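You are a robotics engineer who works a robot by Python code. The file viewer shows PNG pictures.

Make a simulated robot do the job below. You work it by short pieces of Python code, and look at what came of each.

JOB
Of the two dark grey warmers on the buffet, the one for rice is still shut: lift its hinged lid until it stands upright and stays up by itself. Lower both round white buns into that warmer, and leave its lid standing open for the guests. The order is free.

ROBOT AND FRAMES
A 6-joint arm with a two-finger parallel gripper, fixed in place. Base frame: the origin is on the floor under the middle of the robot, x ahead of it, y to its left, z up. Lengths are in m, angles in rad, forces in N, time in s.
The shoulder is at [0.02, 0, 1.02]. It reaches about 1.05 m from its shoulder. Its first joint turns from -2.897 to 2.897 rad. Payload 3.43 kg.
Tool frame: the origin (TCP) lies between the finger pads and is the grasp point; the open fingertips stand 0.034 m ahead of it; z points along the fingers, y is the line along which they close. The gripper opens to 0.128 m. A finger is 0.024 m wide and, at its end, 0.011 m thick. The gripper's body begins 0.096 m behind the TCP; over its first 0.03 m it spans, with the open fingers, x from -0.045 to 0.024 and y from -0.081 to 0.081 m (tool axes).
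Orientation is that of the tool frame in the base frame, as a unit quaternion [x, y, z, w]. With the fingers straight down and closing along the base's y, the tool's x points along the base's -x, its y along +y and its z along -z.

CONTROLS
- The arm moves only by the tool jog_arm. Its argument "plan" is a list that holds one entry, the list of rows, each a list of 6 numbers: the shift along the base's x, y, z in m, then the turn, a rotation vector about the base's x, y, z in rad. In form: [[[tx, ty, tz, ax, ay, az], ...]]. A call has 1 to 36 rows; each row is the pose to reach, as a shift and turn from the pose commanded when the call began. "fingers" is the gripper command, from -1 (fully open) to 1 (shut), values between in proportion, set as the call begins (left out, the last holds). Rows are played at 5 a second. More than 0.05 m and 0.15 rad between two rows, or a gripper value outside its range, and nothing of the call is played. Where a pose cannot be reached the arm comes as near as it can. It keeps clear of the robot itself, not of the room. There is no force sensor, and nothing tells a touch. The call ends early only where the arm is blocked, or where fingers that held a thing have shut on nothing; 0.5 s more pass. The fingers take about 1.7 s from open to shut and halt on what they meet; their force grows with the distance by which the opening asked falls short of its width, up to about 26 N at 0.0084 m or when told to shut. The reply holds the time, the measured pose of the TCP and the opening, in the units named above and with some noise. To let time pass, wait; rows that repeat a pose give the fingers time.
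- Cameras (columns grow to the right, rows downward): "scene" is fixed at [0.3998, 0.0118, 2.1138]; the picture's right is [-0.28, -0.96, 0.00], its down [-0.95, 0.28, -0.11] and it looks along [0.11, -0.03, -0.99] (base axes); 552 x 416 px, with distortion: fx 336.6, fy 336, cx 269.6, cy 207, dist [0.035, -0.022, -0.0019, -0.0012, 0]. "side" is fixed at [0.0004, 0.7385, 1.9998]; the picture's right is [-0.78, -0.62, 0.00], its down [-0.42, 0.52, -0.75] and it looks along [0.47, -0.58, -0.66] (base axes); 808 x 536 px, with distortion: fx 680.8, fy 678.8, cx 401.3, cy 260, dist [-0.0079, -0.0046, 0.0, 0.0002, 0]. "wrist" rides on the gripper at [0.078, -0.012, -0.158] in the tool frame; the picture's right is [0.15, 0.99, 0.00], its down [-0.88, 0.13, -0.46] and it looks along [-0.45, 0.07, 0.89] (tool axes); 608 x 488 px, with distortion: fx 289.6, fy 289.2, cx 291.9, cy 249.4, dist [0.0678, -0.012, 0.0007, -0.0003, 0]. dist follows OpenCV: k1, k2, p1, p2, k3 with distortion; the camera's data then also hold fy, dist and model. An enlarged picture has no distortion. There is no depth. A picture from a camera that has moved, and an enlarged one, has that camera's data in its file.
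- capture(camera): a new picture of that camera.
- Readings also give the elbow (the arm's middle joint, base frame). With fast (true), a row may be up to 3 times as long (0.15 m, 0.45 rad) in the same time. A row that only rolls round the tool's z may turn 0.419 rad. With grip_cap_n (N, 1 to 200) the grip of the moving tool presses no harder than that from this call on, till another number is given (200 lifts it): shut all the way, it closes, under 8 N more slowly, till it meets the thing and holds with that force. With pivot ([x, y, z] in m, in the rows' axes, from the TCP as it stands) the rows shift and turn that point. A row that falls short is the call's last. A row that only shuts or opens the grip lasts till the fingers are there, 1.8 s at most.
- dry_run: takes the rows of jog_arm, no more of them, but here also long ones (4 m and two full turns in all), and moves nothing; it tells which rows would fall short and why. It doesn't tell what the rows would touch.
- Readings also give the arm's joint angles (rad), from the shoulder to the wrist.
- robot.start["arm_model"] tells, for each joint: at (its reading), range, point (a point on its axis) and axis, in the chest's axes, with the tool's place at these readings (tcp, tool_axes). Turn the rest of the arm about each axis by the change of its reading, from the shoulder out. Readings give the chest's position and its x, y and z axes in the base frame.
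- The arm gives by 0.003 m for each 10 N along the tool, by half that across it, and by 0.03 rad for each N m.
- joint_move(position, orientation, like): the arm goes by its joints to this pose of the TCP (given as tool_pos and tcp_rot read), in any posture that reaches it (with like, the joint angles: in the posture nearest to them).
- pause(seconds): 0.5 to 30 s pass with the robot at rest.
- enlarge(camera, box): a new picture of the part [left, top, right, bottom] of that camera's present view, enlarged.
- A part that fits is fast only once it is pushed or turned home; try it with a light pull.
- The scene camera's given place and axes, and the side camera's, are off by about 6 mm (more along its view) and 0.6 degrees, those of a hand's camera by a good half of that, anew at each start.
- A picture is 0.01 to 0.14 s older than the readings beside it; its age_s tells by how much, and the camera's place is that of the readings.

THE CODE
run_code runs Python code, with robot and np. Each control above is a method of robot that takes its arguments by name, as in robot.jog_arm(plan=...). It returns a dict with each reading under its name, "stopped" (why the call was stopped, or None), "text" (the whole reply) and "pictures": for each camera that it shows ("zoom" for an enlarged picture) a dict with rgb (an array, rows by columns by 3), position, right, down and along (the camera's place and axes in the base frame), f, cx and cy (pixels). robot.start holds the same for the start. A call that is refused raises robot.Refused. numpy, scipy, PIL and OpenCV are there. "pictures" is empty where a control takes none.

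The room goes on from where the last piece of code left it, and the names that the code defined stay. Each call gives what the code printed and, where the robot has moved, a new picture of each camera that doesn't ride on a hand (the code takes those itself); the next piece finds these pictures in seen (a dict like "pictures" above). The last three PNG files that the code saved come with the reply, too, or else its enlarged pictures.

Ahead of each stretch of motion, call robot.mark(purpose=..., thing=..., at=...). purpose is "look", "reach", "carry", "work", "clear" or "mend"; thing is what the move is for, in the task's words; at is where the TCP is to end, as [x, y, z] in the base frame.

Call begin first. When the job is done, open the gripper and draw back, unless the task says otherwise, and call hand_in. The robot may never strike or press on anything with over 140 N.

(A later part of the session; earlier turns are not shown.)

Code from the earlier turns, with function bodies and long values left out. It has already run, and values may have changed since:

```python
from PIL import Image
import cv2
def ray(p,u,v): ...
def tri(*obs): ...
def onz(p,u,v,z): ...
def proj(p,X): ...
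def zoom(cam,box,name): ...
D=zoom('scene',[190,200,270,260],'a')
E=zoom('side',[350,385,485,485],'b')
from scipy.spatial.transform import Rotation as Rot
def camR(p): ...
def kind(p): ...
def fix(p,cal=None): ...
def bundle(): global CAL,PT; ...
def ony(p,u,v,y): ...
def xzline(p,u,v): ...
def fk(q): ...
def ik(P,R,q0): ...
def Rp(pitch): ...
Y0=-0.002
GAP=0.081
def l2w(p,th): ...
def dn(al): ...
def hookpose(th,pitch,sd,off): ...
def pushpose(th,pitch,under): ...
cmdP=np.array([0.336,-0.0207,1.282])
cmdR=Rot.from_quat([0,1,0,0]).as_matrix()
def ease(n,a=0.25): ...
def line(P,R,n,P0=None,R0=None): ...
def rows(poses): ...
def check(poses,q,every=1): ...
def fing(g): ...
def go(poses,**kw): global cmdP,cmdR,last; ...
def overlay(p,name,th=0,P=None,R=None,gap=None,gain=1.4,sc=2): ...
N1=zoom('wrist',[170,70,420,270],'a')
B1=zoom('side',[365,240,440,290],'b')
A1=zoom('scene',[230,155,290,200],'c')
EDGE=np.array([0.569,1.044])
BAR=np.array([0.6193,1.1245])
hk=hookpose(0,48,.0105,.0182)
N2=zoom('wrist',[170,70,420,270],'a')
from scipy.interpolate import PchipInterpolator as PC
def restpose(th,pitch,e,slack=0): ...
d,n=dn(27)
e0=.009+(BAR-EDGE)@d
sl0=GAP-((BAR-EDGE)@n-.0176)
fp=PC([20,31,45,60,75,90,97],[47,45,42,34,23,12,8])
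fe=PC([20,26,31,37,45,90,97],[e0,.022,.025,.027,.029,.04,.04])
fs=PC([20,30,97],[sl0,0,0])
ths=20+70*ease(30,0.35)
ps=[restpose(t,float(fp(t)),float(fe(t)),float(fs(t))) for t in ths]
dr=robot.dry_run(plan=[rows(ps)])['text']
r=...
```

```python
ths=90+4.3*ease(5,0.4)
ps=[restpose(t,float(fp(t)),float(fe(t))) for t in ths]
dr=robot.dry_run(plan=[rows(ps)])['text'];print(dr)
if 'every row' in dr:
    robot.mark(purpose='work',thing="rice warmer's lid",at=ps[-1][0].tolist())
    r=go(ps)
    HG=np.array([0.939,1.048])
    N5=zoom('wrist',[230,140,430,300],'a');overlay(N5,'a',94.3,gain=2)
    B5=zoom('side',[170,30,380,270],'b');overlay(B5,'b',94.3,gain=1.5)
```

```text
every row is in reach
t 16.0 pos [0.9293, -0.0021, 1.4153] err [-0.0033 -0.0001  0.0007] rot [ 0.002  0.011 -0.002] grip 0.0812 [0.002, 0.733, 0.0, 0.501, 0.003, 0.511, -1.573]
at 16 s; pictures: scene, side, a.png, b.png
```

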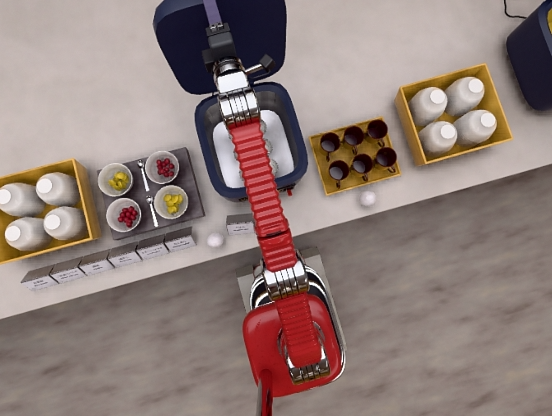

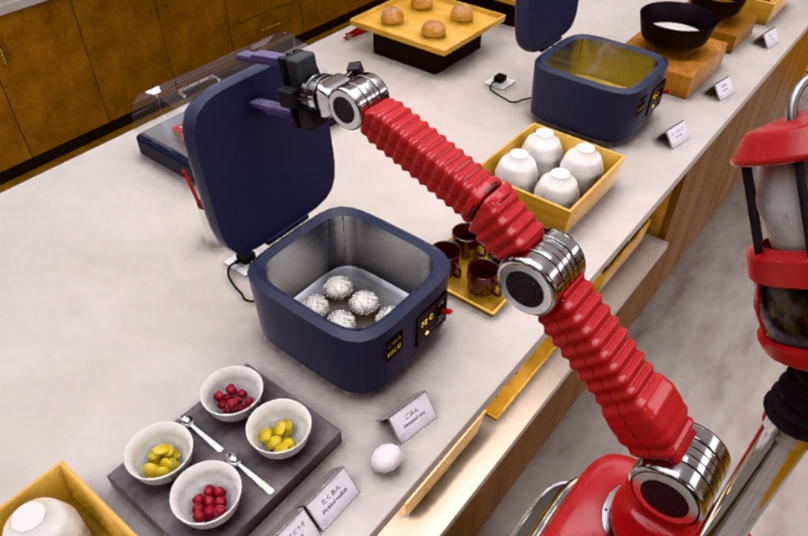

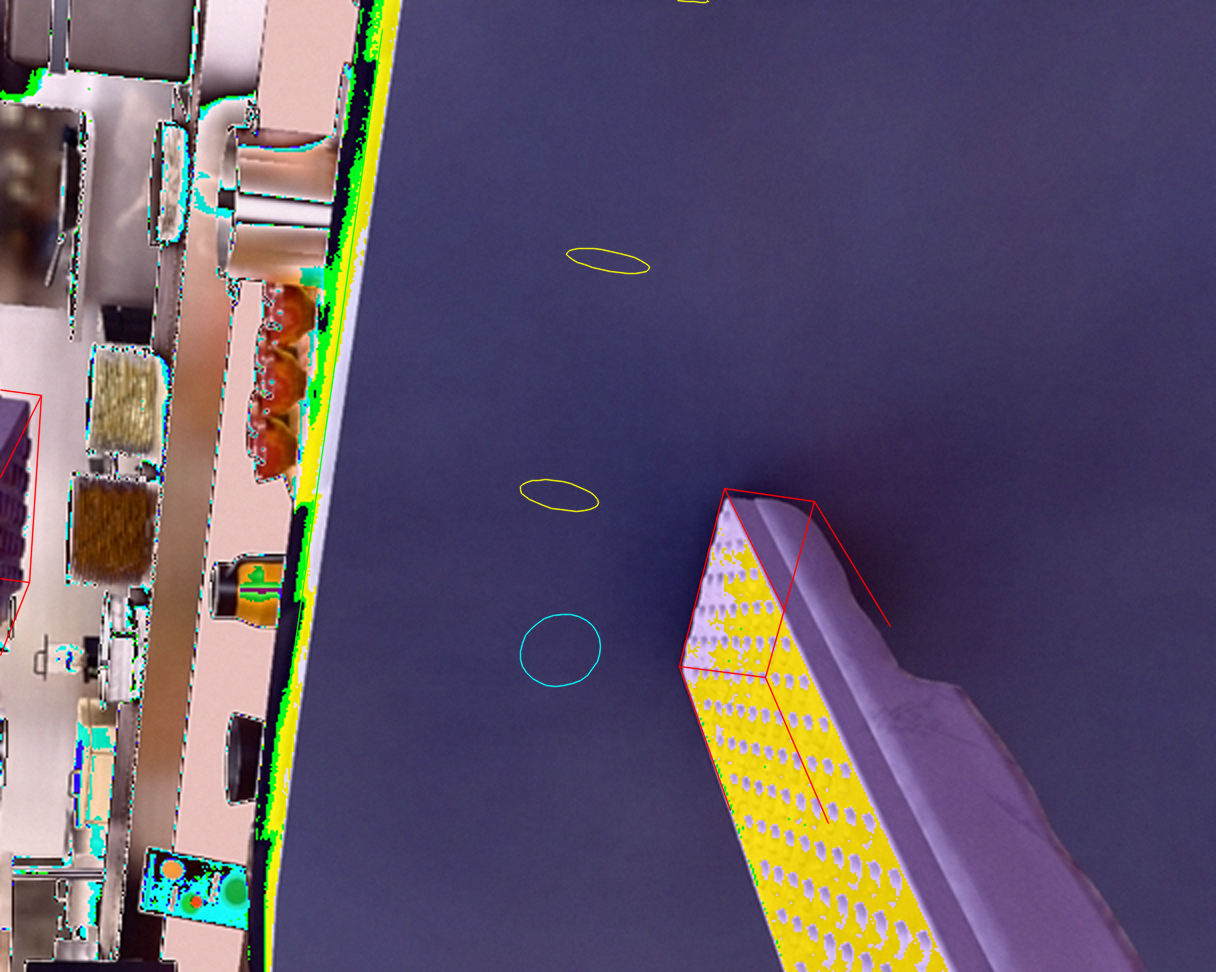

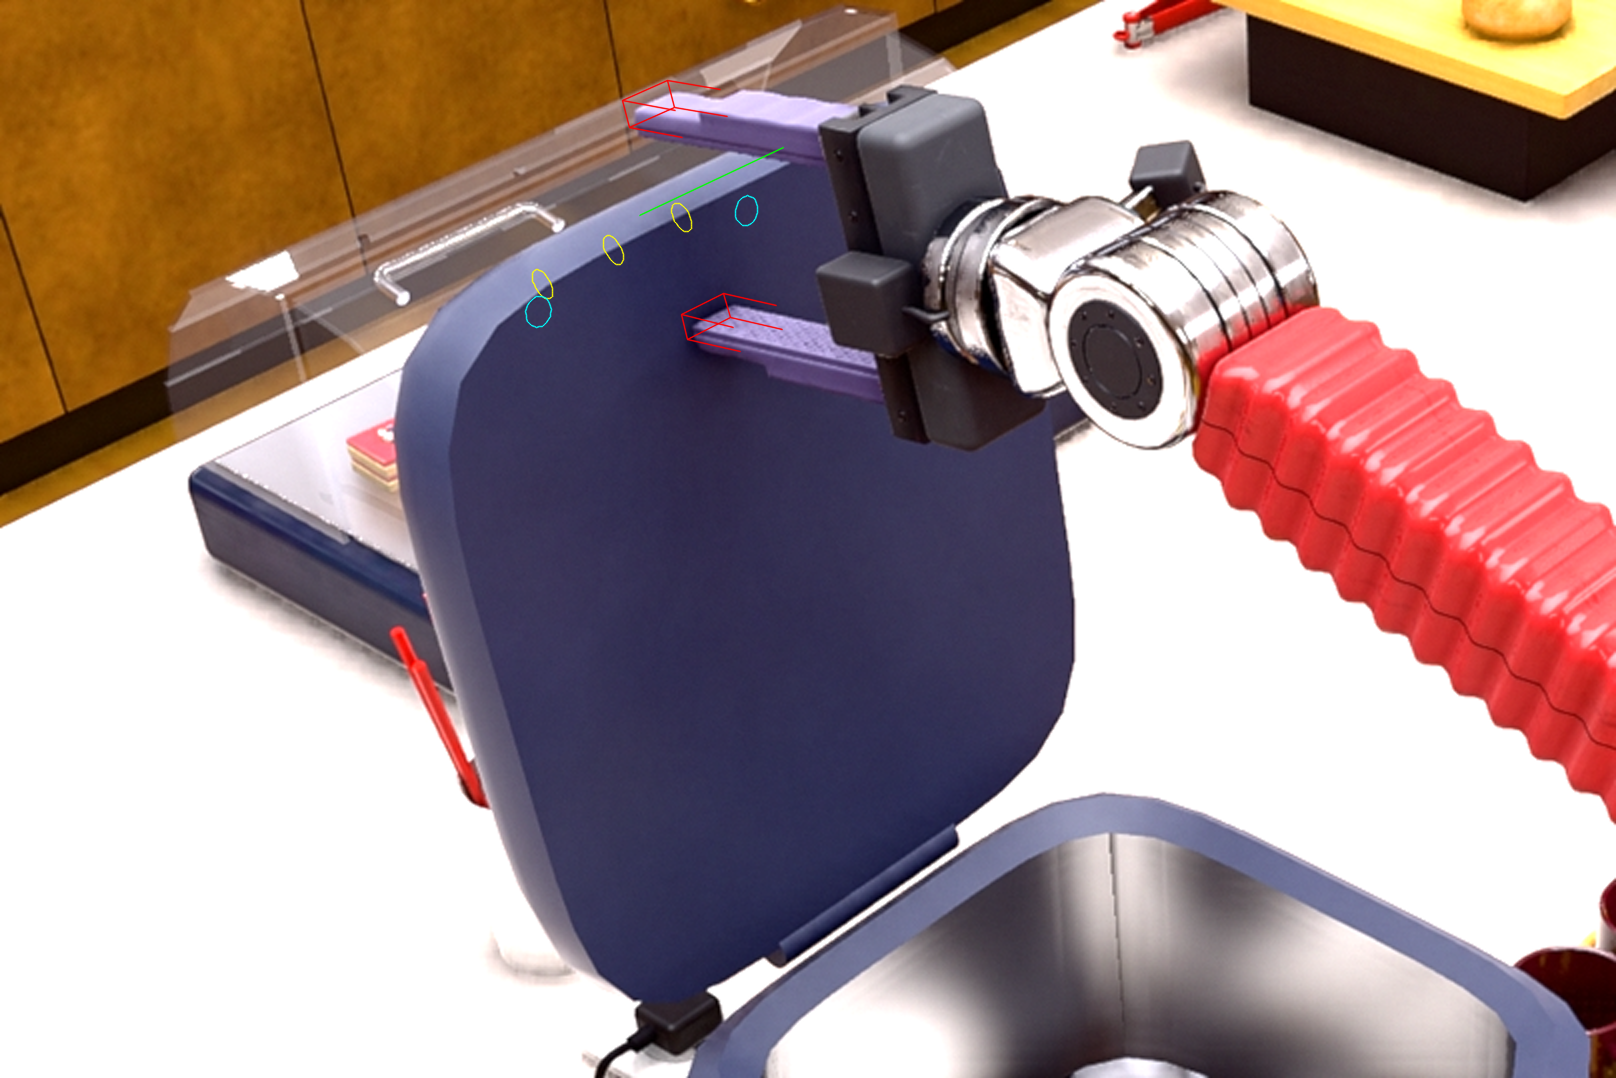

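```python
P=cmdP+np.array([-0.05,0,0])
robot.mark(purpose='clear',thing="rice warmer's lid",at=P.tolist())
r=go(line(P,Rp(14),4))
B6=zoom('side',[170,30,380,270],'b');overlay(B6,'b',93.5,gain=1.5)
```

```text
t 17.4 pos [0.8814, 0.0015, 1.4153] err [-0.0012  0.0035  0.0007] rot [ 0.001  0.003 -0.003] grip 0.0811 [0.0, 0.534, 0.0, 0.792, 0.0, 0.49, -1.569]
at 17 s; pictures: scene, side, b.png
```

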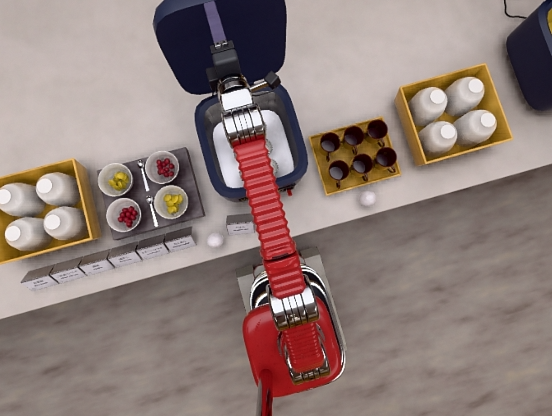

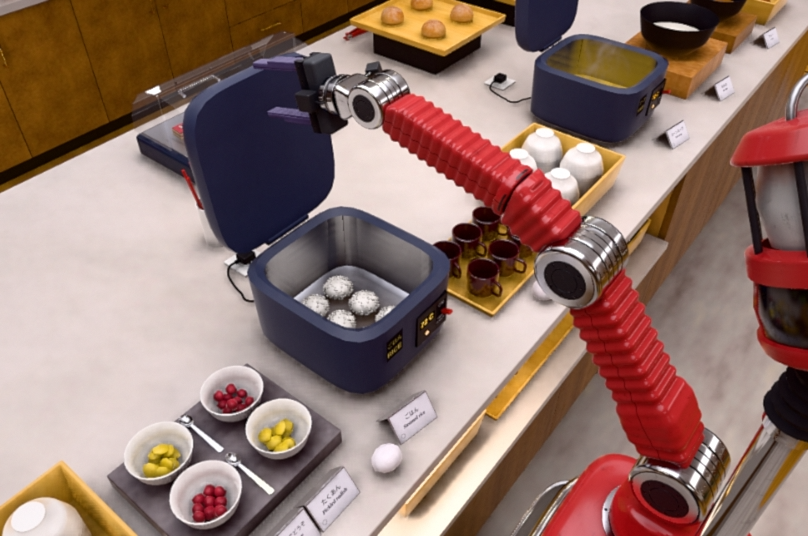

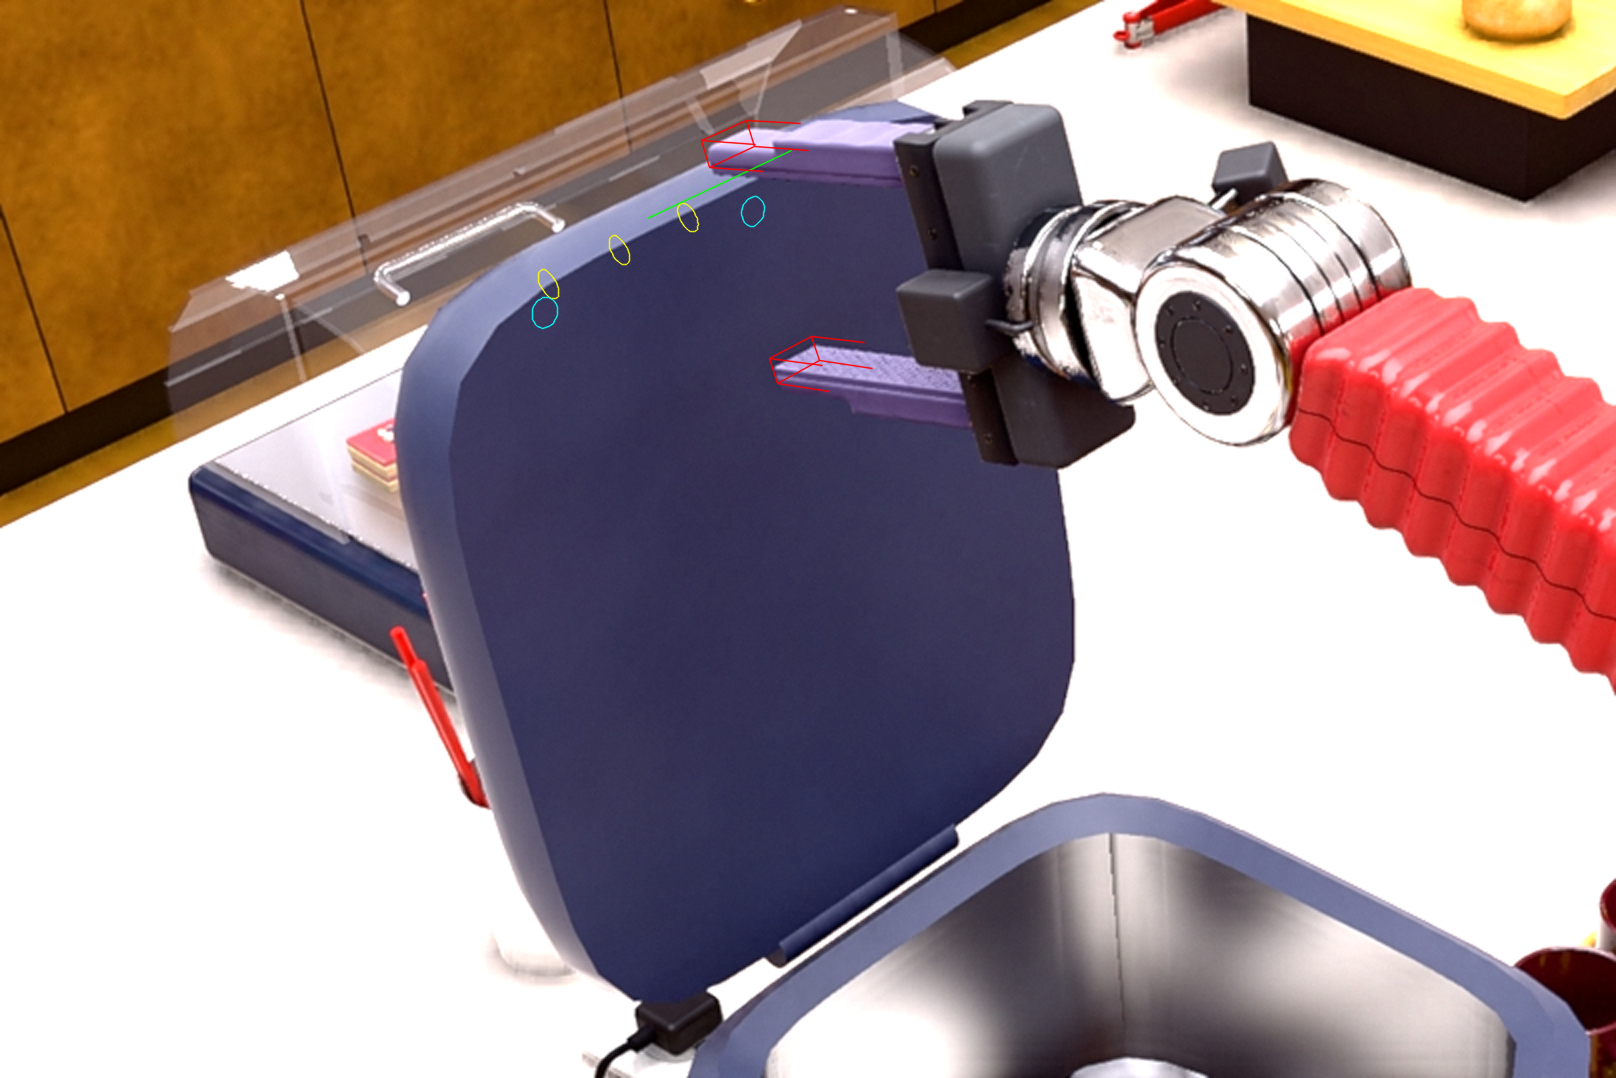

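```python
from math import comb
def bez(ctrl,R,n,r0=0.,r1=1.,a=0.25):
    C=np.array([cmdP]+[np.array(c,float) for c in ctrl]);m=len(C)-1;t=np.linspace(0,1,1001)
    X=sum(comb(m,i)*((1-t)**(m-i)*t**i)[:,None]*C[i] for i in range(m+1))
    sl=np.r_[0,np.cumsum(np.linalg.norm(np.diff(X,axis=0),axis=1))];sl/=sl[-1]
    rv=Rot.from_matrix(R@cmdR.T).as_rotvec();out=[]
    for u in ease(n,a):
        w=np.clip((u-r0)/(r1-r0),0,1);w=0.5*w+0.5*w*w*(3-2*w)
        out.append((np.array([np.interp(u,sl,X[:,k]) for k in range(3)]),Rot.from_rotvec(rv*w).as_matrix()@cmdR))
    Ps=[(cmdP,cmdR)]+out
    print('max step',max(np.linalg.norm(b[0]-a_[0]) for a_,b in zip(Ps,Ps[1:])).round(3),max(Rot.from_matrix(b[1]@a_[1].T).magnitude() for a_,b in zip(Ps,Ps[1:])))
    return out
bL=PT['bunL']
ps=bez([[0.60,0.05,1.38],[bL[0],bL[1],1.25],[bL[0],bL[1],0.965]],Rp(90),26,0,0.85)
check(ps,last['joint angles'],4)
dr=robot.dry_run(plan=[rows(ps)])['text'];print(dr)
if 'every row' in dr:
    robot.mark(purpose='reach',thing="left round white bun",at=[float(bL[0]),float(bL[1]),0.893])
    r=go(ps)
    W2=robot.capture(camera='wrist')['pictures']['wrist'];overlay(W2,'a',93.5,gain=1.0)
    A7=zoom('scene',[185,80,325,205],'b')
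    B7=zoom('side',[245,200,455,370],'c')
    Image.fromarray(A7['rgb']).resize((1104,834),Image.LANCZOS).save('b.png')
```

```text
max step 0.034 0.09162037566067965
0 [ 8.790e-01 -1.000e-03  1.414e+00] [ 0.    0.52  0.    0.82  0.    0.48 -1.57] 0.0
4 [0.795 0.018 1.4  ] [-0.04  0.29 -0.    1.12 -0.06  0.54 -1.5 ] 0.0
8 [0.674 0.062 1.359] [-0.14  0.09 -0.    1.32 -0.14  0.87 -1.39] 0.0
12 [0.572 0.117 1.288] [-0.27  0.03 -0.    1.42 -0.14  1.2  -1.28] 0.0
16 [0.503 0.167 1.183] [-0.37  0.06 -0.    1.57 -0.07  1.33 -1.19] 0.0
20 [0.471 0.197 1.055] [-0.41  0.16 -0.    1.77  0.    1.22 -1.16] 0.0
24 [0.466 0.202 0.969] [-0.43  0.22 -0.    1.9   0.    1.01 -1.14] 0.0
25 [0.466 0.202 0.965] [-0.43  0.23 -0.    1.91  0.    1.   -1.14] 0.0
every row is in reach
t 23.0 pos [0.4656, 0.2043, 0.9665] err [-0.0008  0.0023  0.0015] rot [ 0.001  0.001 -0.   ] grip 0.0811 [-0.429, 0.225, 0.0, 1.908, 0.0, 1.007, -1.141]
at 23 s; pictures: scene, side, a.png, c.png, b.png
```

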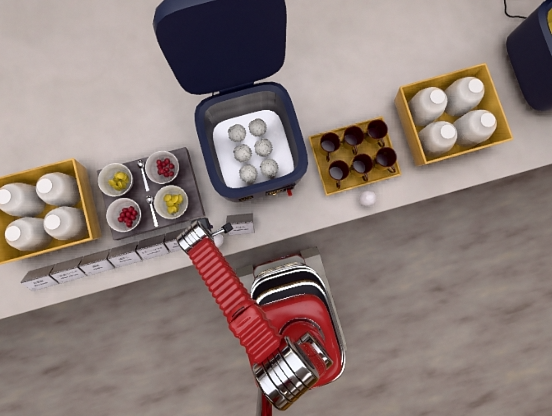

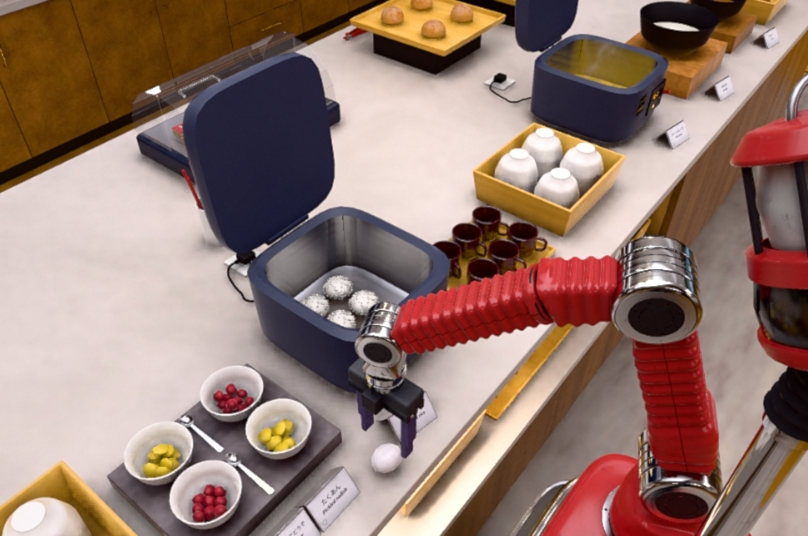

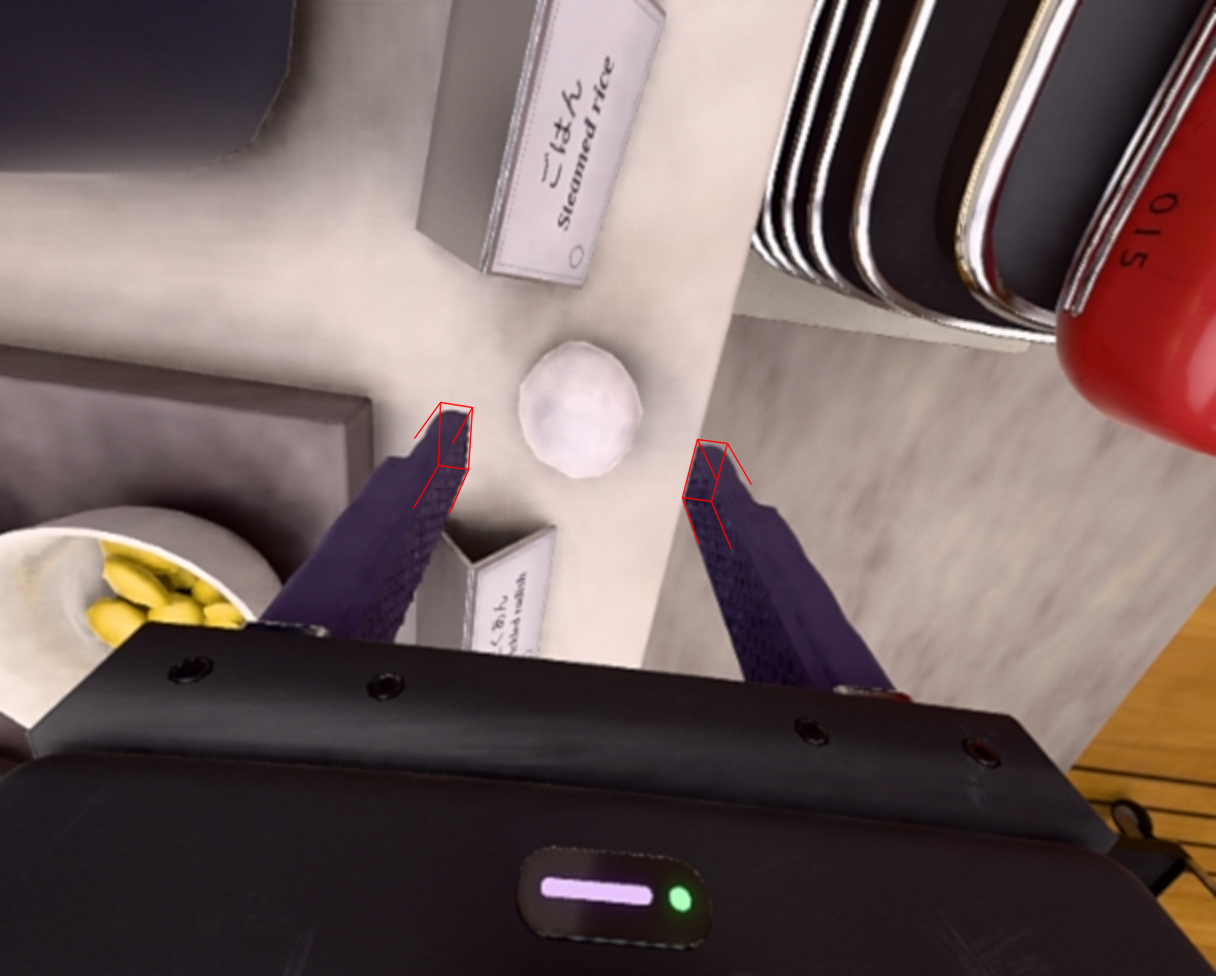

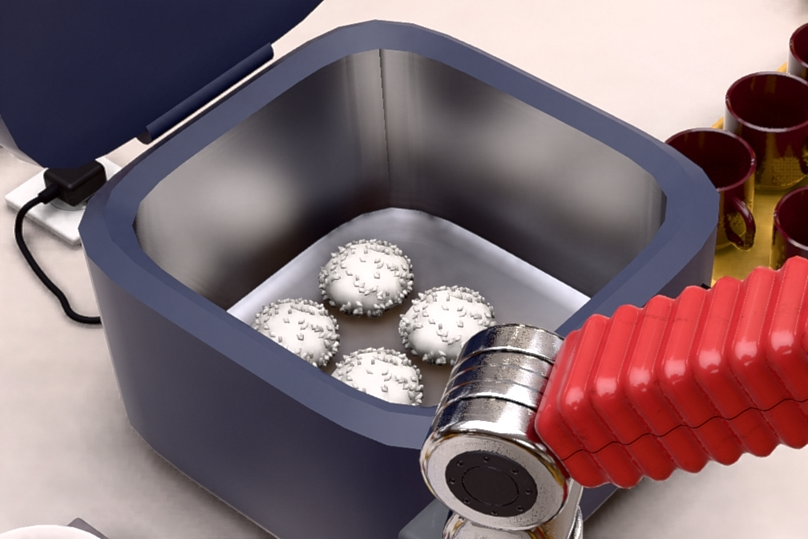

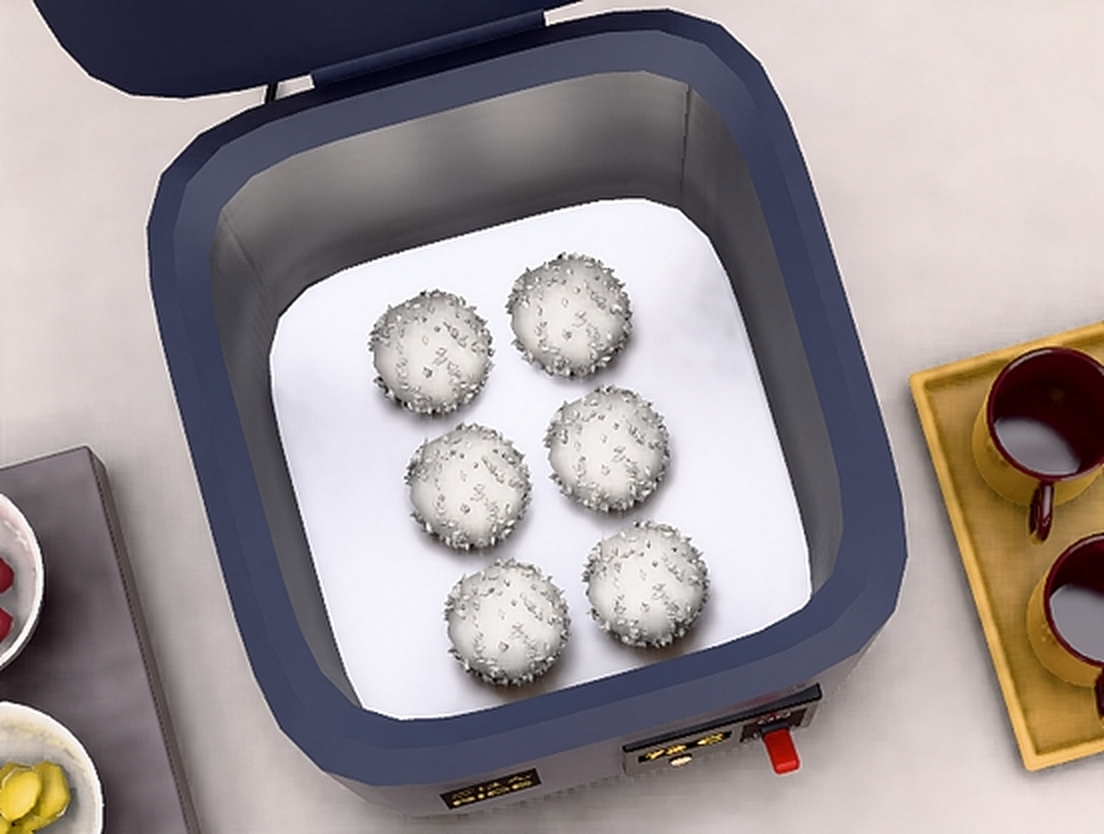

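```python
A7f,B7f,W2f=fix(A7),fix(B7),fix(W2)
print('bun',onz(W2f,290,204.5,0.873),tri((W2f,290,204.5),(fix(D),172.5,279),(fix(E),239,394)))
print('bun extents',[onz(W2f,u/2,v/2,.873) for u,v in((519,405),(642,410),(580,341),(578,478))])
print('ball',tri((A7f,285,157.5),(B7f,366,277)),tri((A7f,304,224.5),(B7f,447,325)))
print('rim corner',tri((A7f,344,41.5),(B7f,380,49)))
print('floor corner',tri((A7f,340,105),(B7f,390,208)))
for u,v in((432,353),(570,315),(468,487),(608,449),(507,622),(646,584)): print('ball',onz(A7f,u/2,v/2,0.895))
for z in(.865,.875,.885):
    print(z,'floor',[onz(A7f,u/2,v/2,z)[:2].tolist() for u,v in((272,380),(298,505),(335,625),(730,285),(770,410),(800,530),(470,232))],'side',[onz(B7f,u,v,z)[:2].tolist() for u,v in((500,246),(585,295),(280,268))])
print('rim',[onz(A7f,u/2,v/2,1.055)[:2].tolist() for u,v in((215,330),(250,470),(292,610),(755,180),(800,325),(835,480),(450,112),(600,682))])
A8=zoom('scene',[255,85,300,130],'a');B8=zoom('side',[310,205,400,305],'b')
```

```text
bun [0.4666 0.2044 0.873 ] (array([0.4662, 0.2028, 0.874 ]), [0.0012, 0.001, 0.0008])
bun extents [array([0.4943, 0.2066, 0.873 ]), array([0.4385, 0.2007, 0.873 ]), array([0.471 , 0.1743, 0.873 ]), array([0.4625, 0.239 , 0.873 ])]
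ball (array([ 0.8285, -0.0619,  0.8995]), [0.0011, 0.0011]) (array([ 0.749 , -0.0615,  0.8998]), [0.0014, 0.0014])
rim corner (array([ 0.8787, -0.1426,  1.038 ]), [0.0002, 0.0002])
floor corner (array([ 0.8754, -0.1392,  0.8866]), [0.0012, 0.0012])
ball [0.8288 0.0174 0.895 ]
ball [ 0.8291 -0.0627  0.895 ]
ball [0.7494 0.0182 0.895 ]
ball [ 0.7492 -0.0625  0.895 ]
ball [0.67   0.0175 0.895 ]
ball [ 0.6698 -0.0621  0.895 ]
0.865 floor [[0.8487, 0.1097], [0.774, 0.1141], [0.7013, 0.1116], [0.8318, -0.1579], [0.7546, -0.1596], [0.6827, -0.1566], [0.9027, -0.0224]] side [[0.7983, -0.1763], [0.7139, -0.1749], [0.9133, -0.053]]
0.875 floor [[0.8452, 0.109], [0.771, 0.1133], [0.6989, 0.1108], [0.8284, -0.1565], [0.7518, -0.1582], [0.6805, -0.1552], [0.8987, -0.0221]] side [[0.7913, -0.1683], [0.7076, -0.1669], [0.9053, -0.046]]
0.885 floor [[0.8416, 0.1082], [0.768, 0.1125], [0.6965, 0.1101], [0.8249, -0.1552], [0.749, -0.1568], [0.6782, -0.1539], [0.8947, -0.0218]] side [[0.7843, -0.1602], [0.7014, -0.1588], [0.8973, -0.0391]]
rim [[0.8126, 0.1156], [0.7404, 0.1168], [0.6683, 0.1148], [0.8143, -0.1583], [0.7379, -0.1592], [0.6591, -0.1539], [0.8884, -0.0235], [0.5945, -0.018]]
at 23 s; pictures: a.png, b.png
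```

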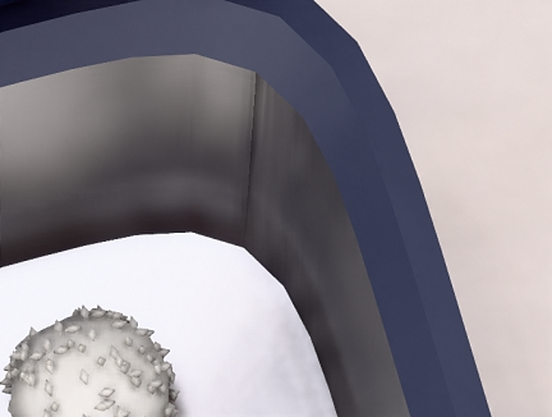

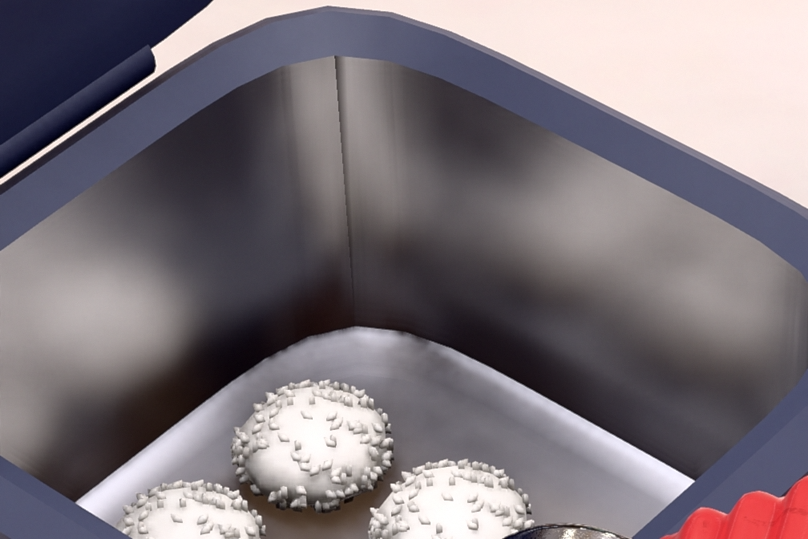

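```python
bL=np.array([0.4664,0.2020,0.873])
RL=Rot.from_euler('x',12,degrees=True).as_matrix()@Rp(90);print(RL[:,2])
gL=bL-0.020*RL[:,2]
robot.mark(purpose='reach',thing="left round white bun",at=gL.tolist())
r=go(line(gL,RL,6))
if not r['stopped']:
    r=go([(gL,RL)],fingers=1,grip_cap_n=9)
W3=robot.capture(camera='wrist')['pictures']['wrist'];overlay(W3,'a',93.5,gain=1.0,gap=r['grip_width'])
B9=zoom('side',[330,400,450,490],'b')
```

```text
[ 6.12323400e-17  2.07911691e-01 -9.78147601e-01]
t 24.6 pos [0.4663, 0.1981, 0.8961] err [-0.0001  0.0003  0.0035] rot [-0.005  0.003  0.002] grip 0.0811 [-0.321, 0.288, 0.0, 2.044, 0.283, 0.766, -1.452]
t 27.7 pos [0.4665, 0.1979, 0.8957] err [0.0001 0.0001 0.0031] rot [0.    0.003 0.   ] grip 0.0493 [-0.318, 0.29, 0.0, 2.044, 0.291, 0.766, -1.461]
at 28 s; pictures: scene, side, a.png, b.png
```

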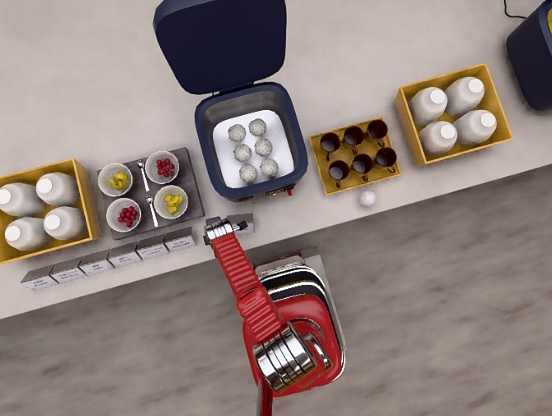

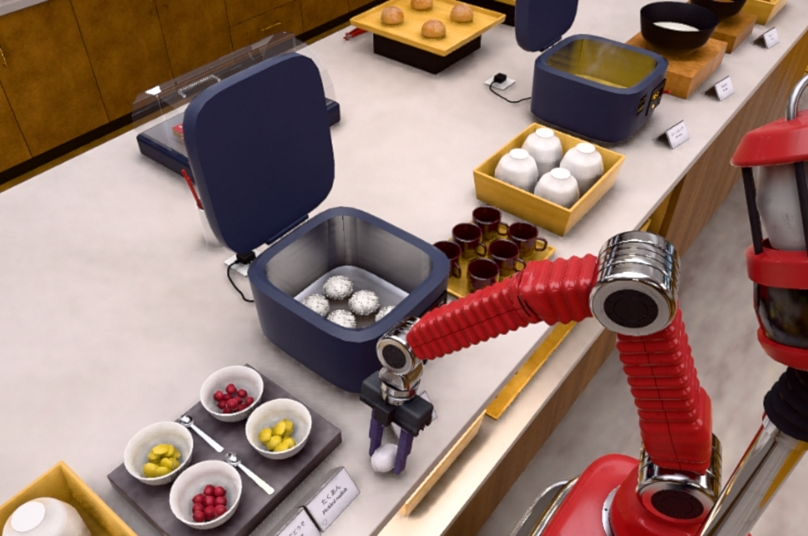

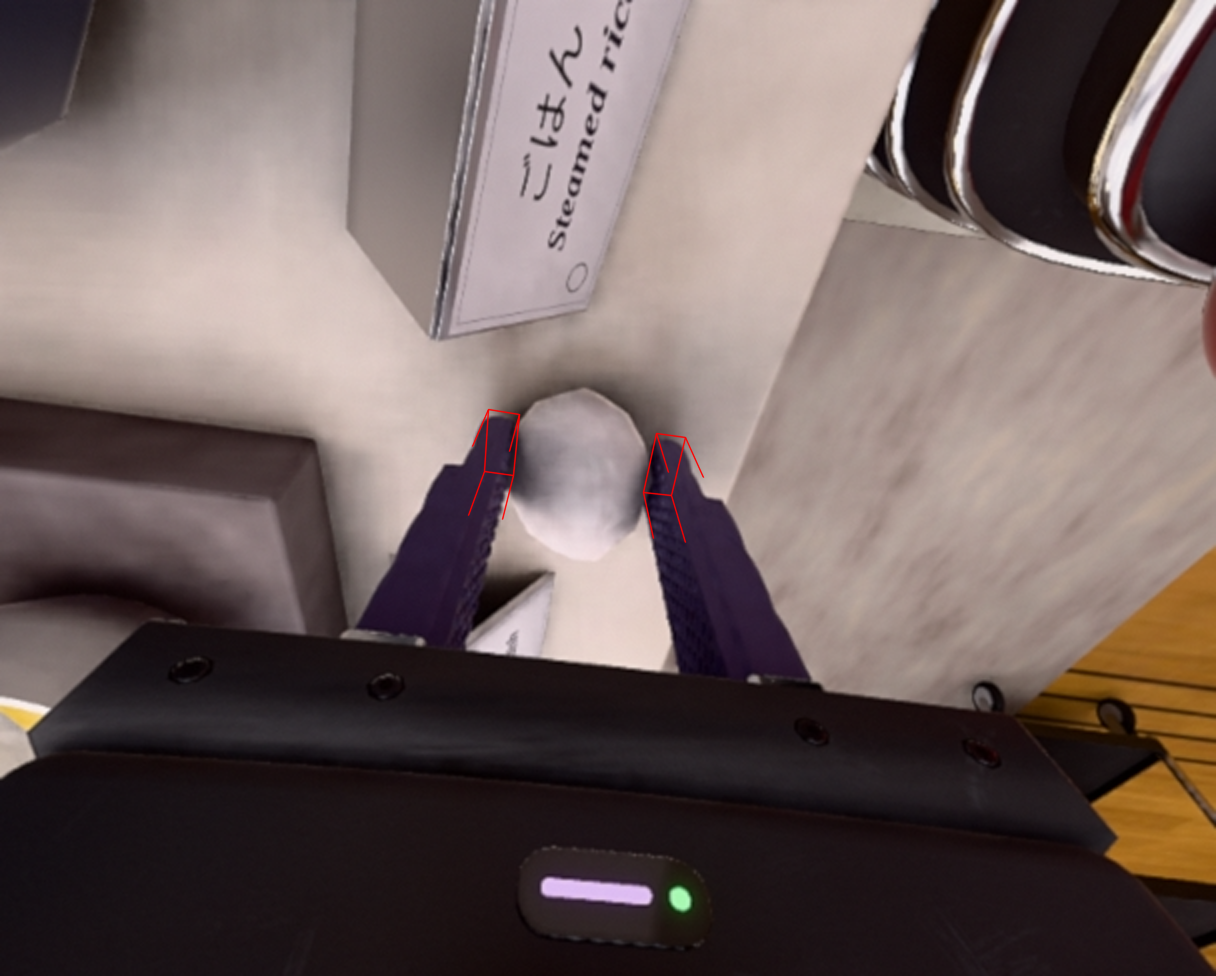

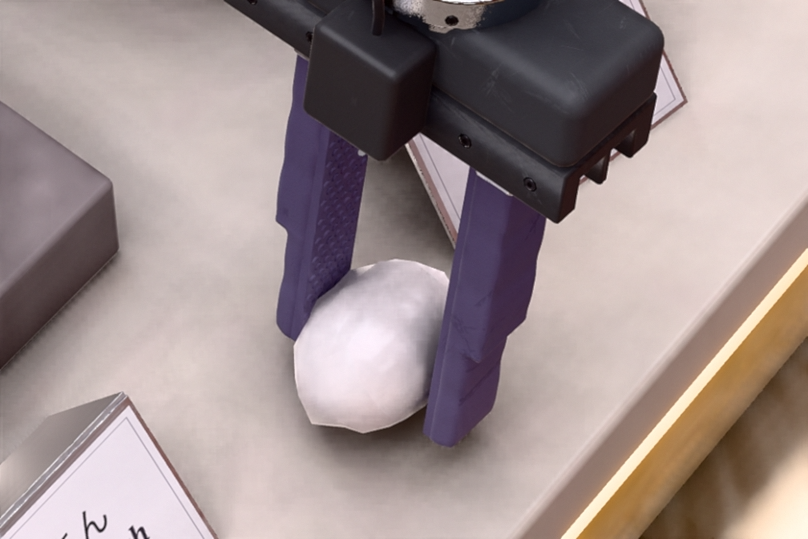

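```python
t=np.linspace(0,2*np.pi,200)
def ring(a,b,z): return np.c_[0.749+a*np.sign(np.cos(t))*abs(np.cos(t))**.4,-0.022+b*np.sign(np.sin(t))*abs(np.sin(t))**.4,np.full_like(t,z)]
WALL=np.vstack([ring(a,b,z) for a,b in((.182,.168),(.165,.153),(.15,.138)) for z in np.arange(.89,1.046,.01)])
def clearance(ps,gap=.06,bun=True):
    out=[]
    for P,R in ps:
        X=(WALL-P)@R
        def box(lo,hi): return np.linalg.norm(np.maximum(0,np.maximum(np.array(lo)-X,X-np.array(hi))),axis=1).min()
        out.append([np.linalg.norm(X-[0,0,.022],axis=1).min()-.032 if bun else 1,box([-.012,-gap/2-.02,-.1],[.012,gap/2+.02,.034]),box([-.045,-.085,-.16],[.026,.085,-.096]),np.linalg.norm(X-[.085,-.012,-.17],axis=1).min()-.03])
    return np.array(out).min(0).round(3)
pL=np.array([0.709,0.073,0.885+0.023])-0.020*RL[:,2]
ps=bez([[0.455,0.20,1.22],[0.72,0.0,1.30],pL-0.05*RL[:,2]],RL,23)
print(clearance(ps),clearance([(pL,RL)]),max(p[0][2] for p in ps))
dr=robot.dry_run(plan=[rows(ps)])['text'];print(dr)
if 'every row' in dr and clearance(ps).min()>0.015:
    robot.mark(purpose='carry',thing="left round white bun",at=pL.tolist())
    r=go(ps)
    W4=robot.capture(camera='wrist')['pictures']['wrist'];overlay(W4,'a',93.5,gain=1.0,gap=r['grip_width'])
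    B9=zoom('side',[245,200,455,370],'b')
```

```text
max step 0.034 0.0
[0.021 0.036 0.036 0.061] [0.011 0.026 0.008 0.086] 1.1822815584768673
every row is in reach
t 32.9 pos [0.709, 0.0607, 0.9767] err [0.     0.0023 0.0002] rot [-0.003  0.002  0.005] grip 0.0415 [-0.012, 0.714, 0.0, 1.133, 0.213, 1.302, -1.62]
at 33 s; pictures: scene, side, a.png, b.png
```

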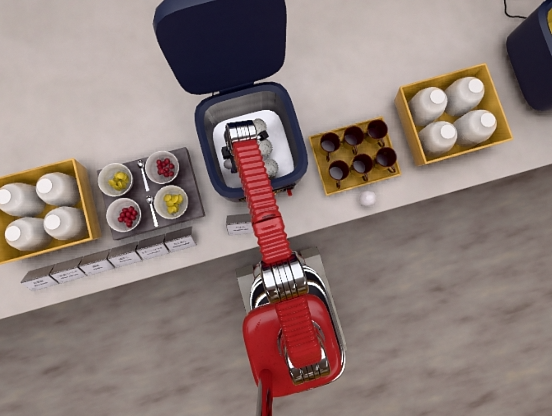

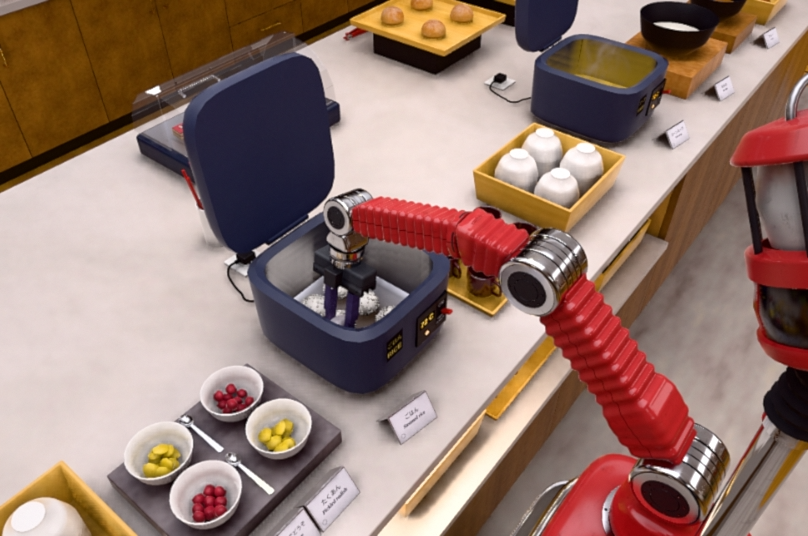

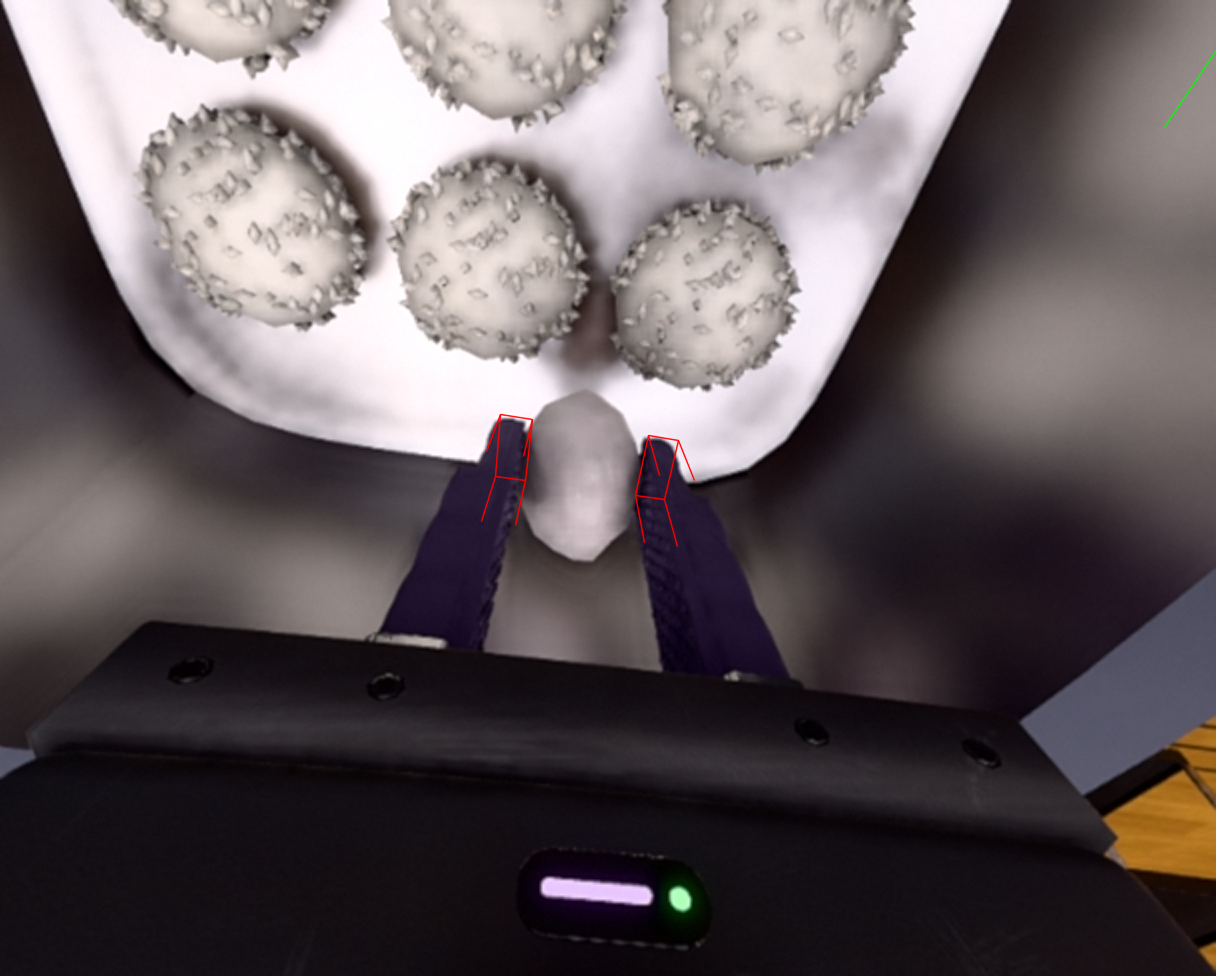

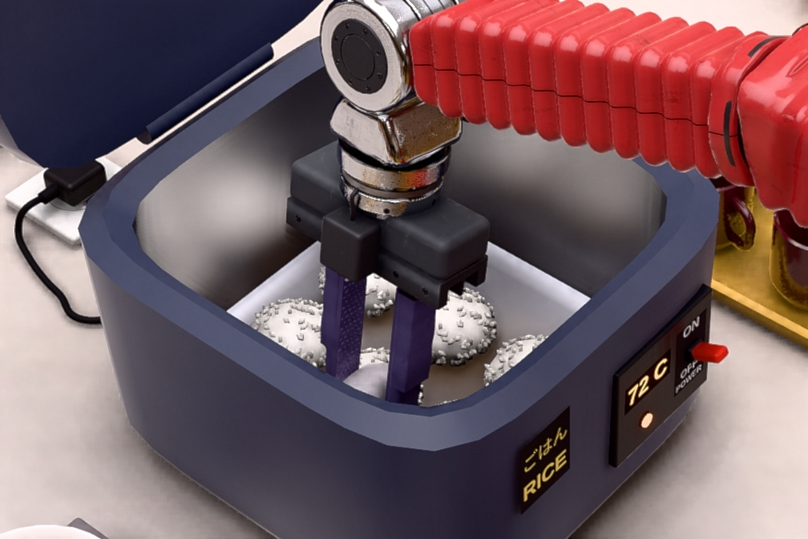

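```python
pL=pL+np.array([0,-0.001,0.001])
robot.mark(purpose='carry',thing="left round white bun",at=pL.tolist())
r=go(line(pL,RL,5),grip_cap_n=2.5)
W5=robot.capture(camera='wrist')['pictures']['wrist']
if not r['stopped']:
    robot.mark(purpose='clear',thing="left round white bun",at=pL.tolist())
    r=go([(pL,RL)],fingers=fing(0.072))
W6=robot.capture(camera='wrist')['pictures']['wrist']
overlay(W5,'a',93.5,gain=1.0,gap=.045);overlay(W6,'b',93.5,gain=1.0,gap=r['grip_width'])
W4f=fix(W4)
for z in(.875,.885,.895): print(z,[onz(W4f,u/2,v/2,z)[:2].tolist() for u,v in((70,180),(920,180),(420,455))])
```

```text
t 34.5 pos [0.7072, 0.0694, 0.9291] err [-0.0018  0.0016  0.0005] rot [ 0.005  0.002 -0.005] grip 0.0425 [-0.021, 0.74, 0.0, 1.208, 0.23, 1.197, -1.628]
t 35.3 pos [0.7069, 0.068, 0.9288] err [-0.0021  0.0002  0.0002] rot [0.005 0.001 0.003] grip 0.0716 [-0.021, 0.744, 0.0, 1.203, 0.23, 1.203, -1.637]
0.875 [[0.9068, 0.023], [0.6032, -0.026], [0.7861, 0.1253]]
0.885 [[0.8992, 0.0198], [0.6082, -0.0271], [0.7835, 0.1178]]
0.895 [[0.8916, 0.0166], [0.6131, -0.0283], [0.7809, 0.1104]]
at 35 s; pictures: scene, side, a.png, b.png
```

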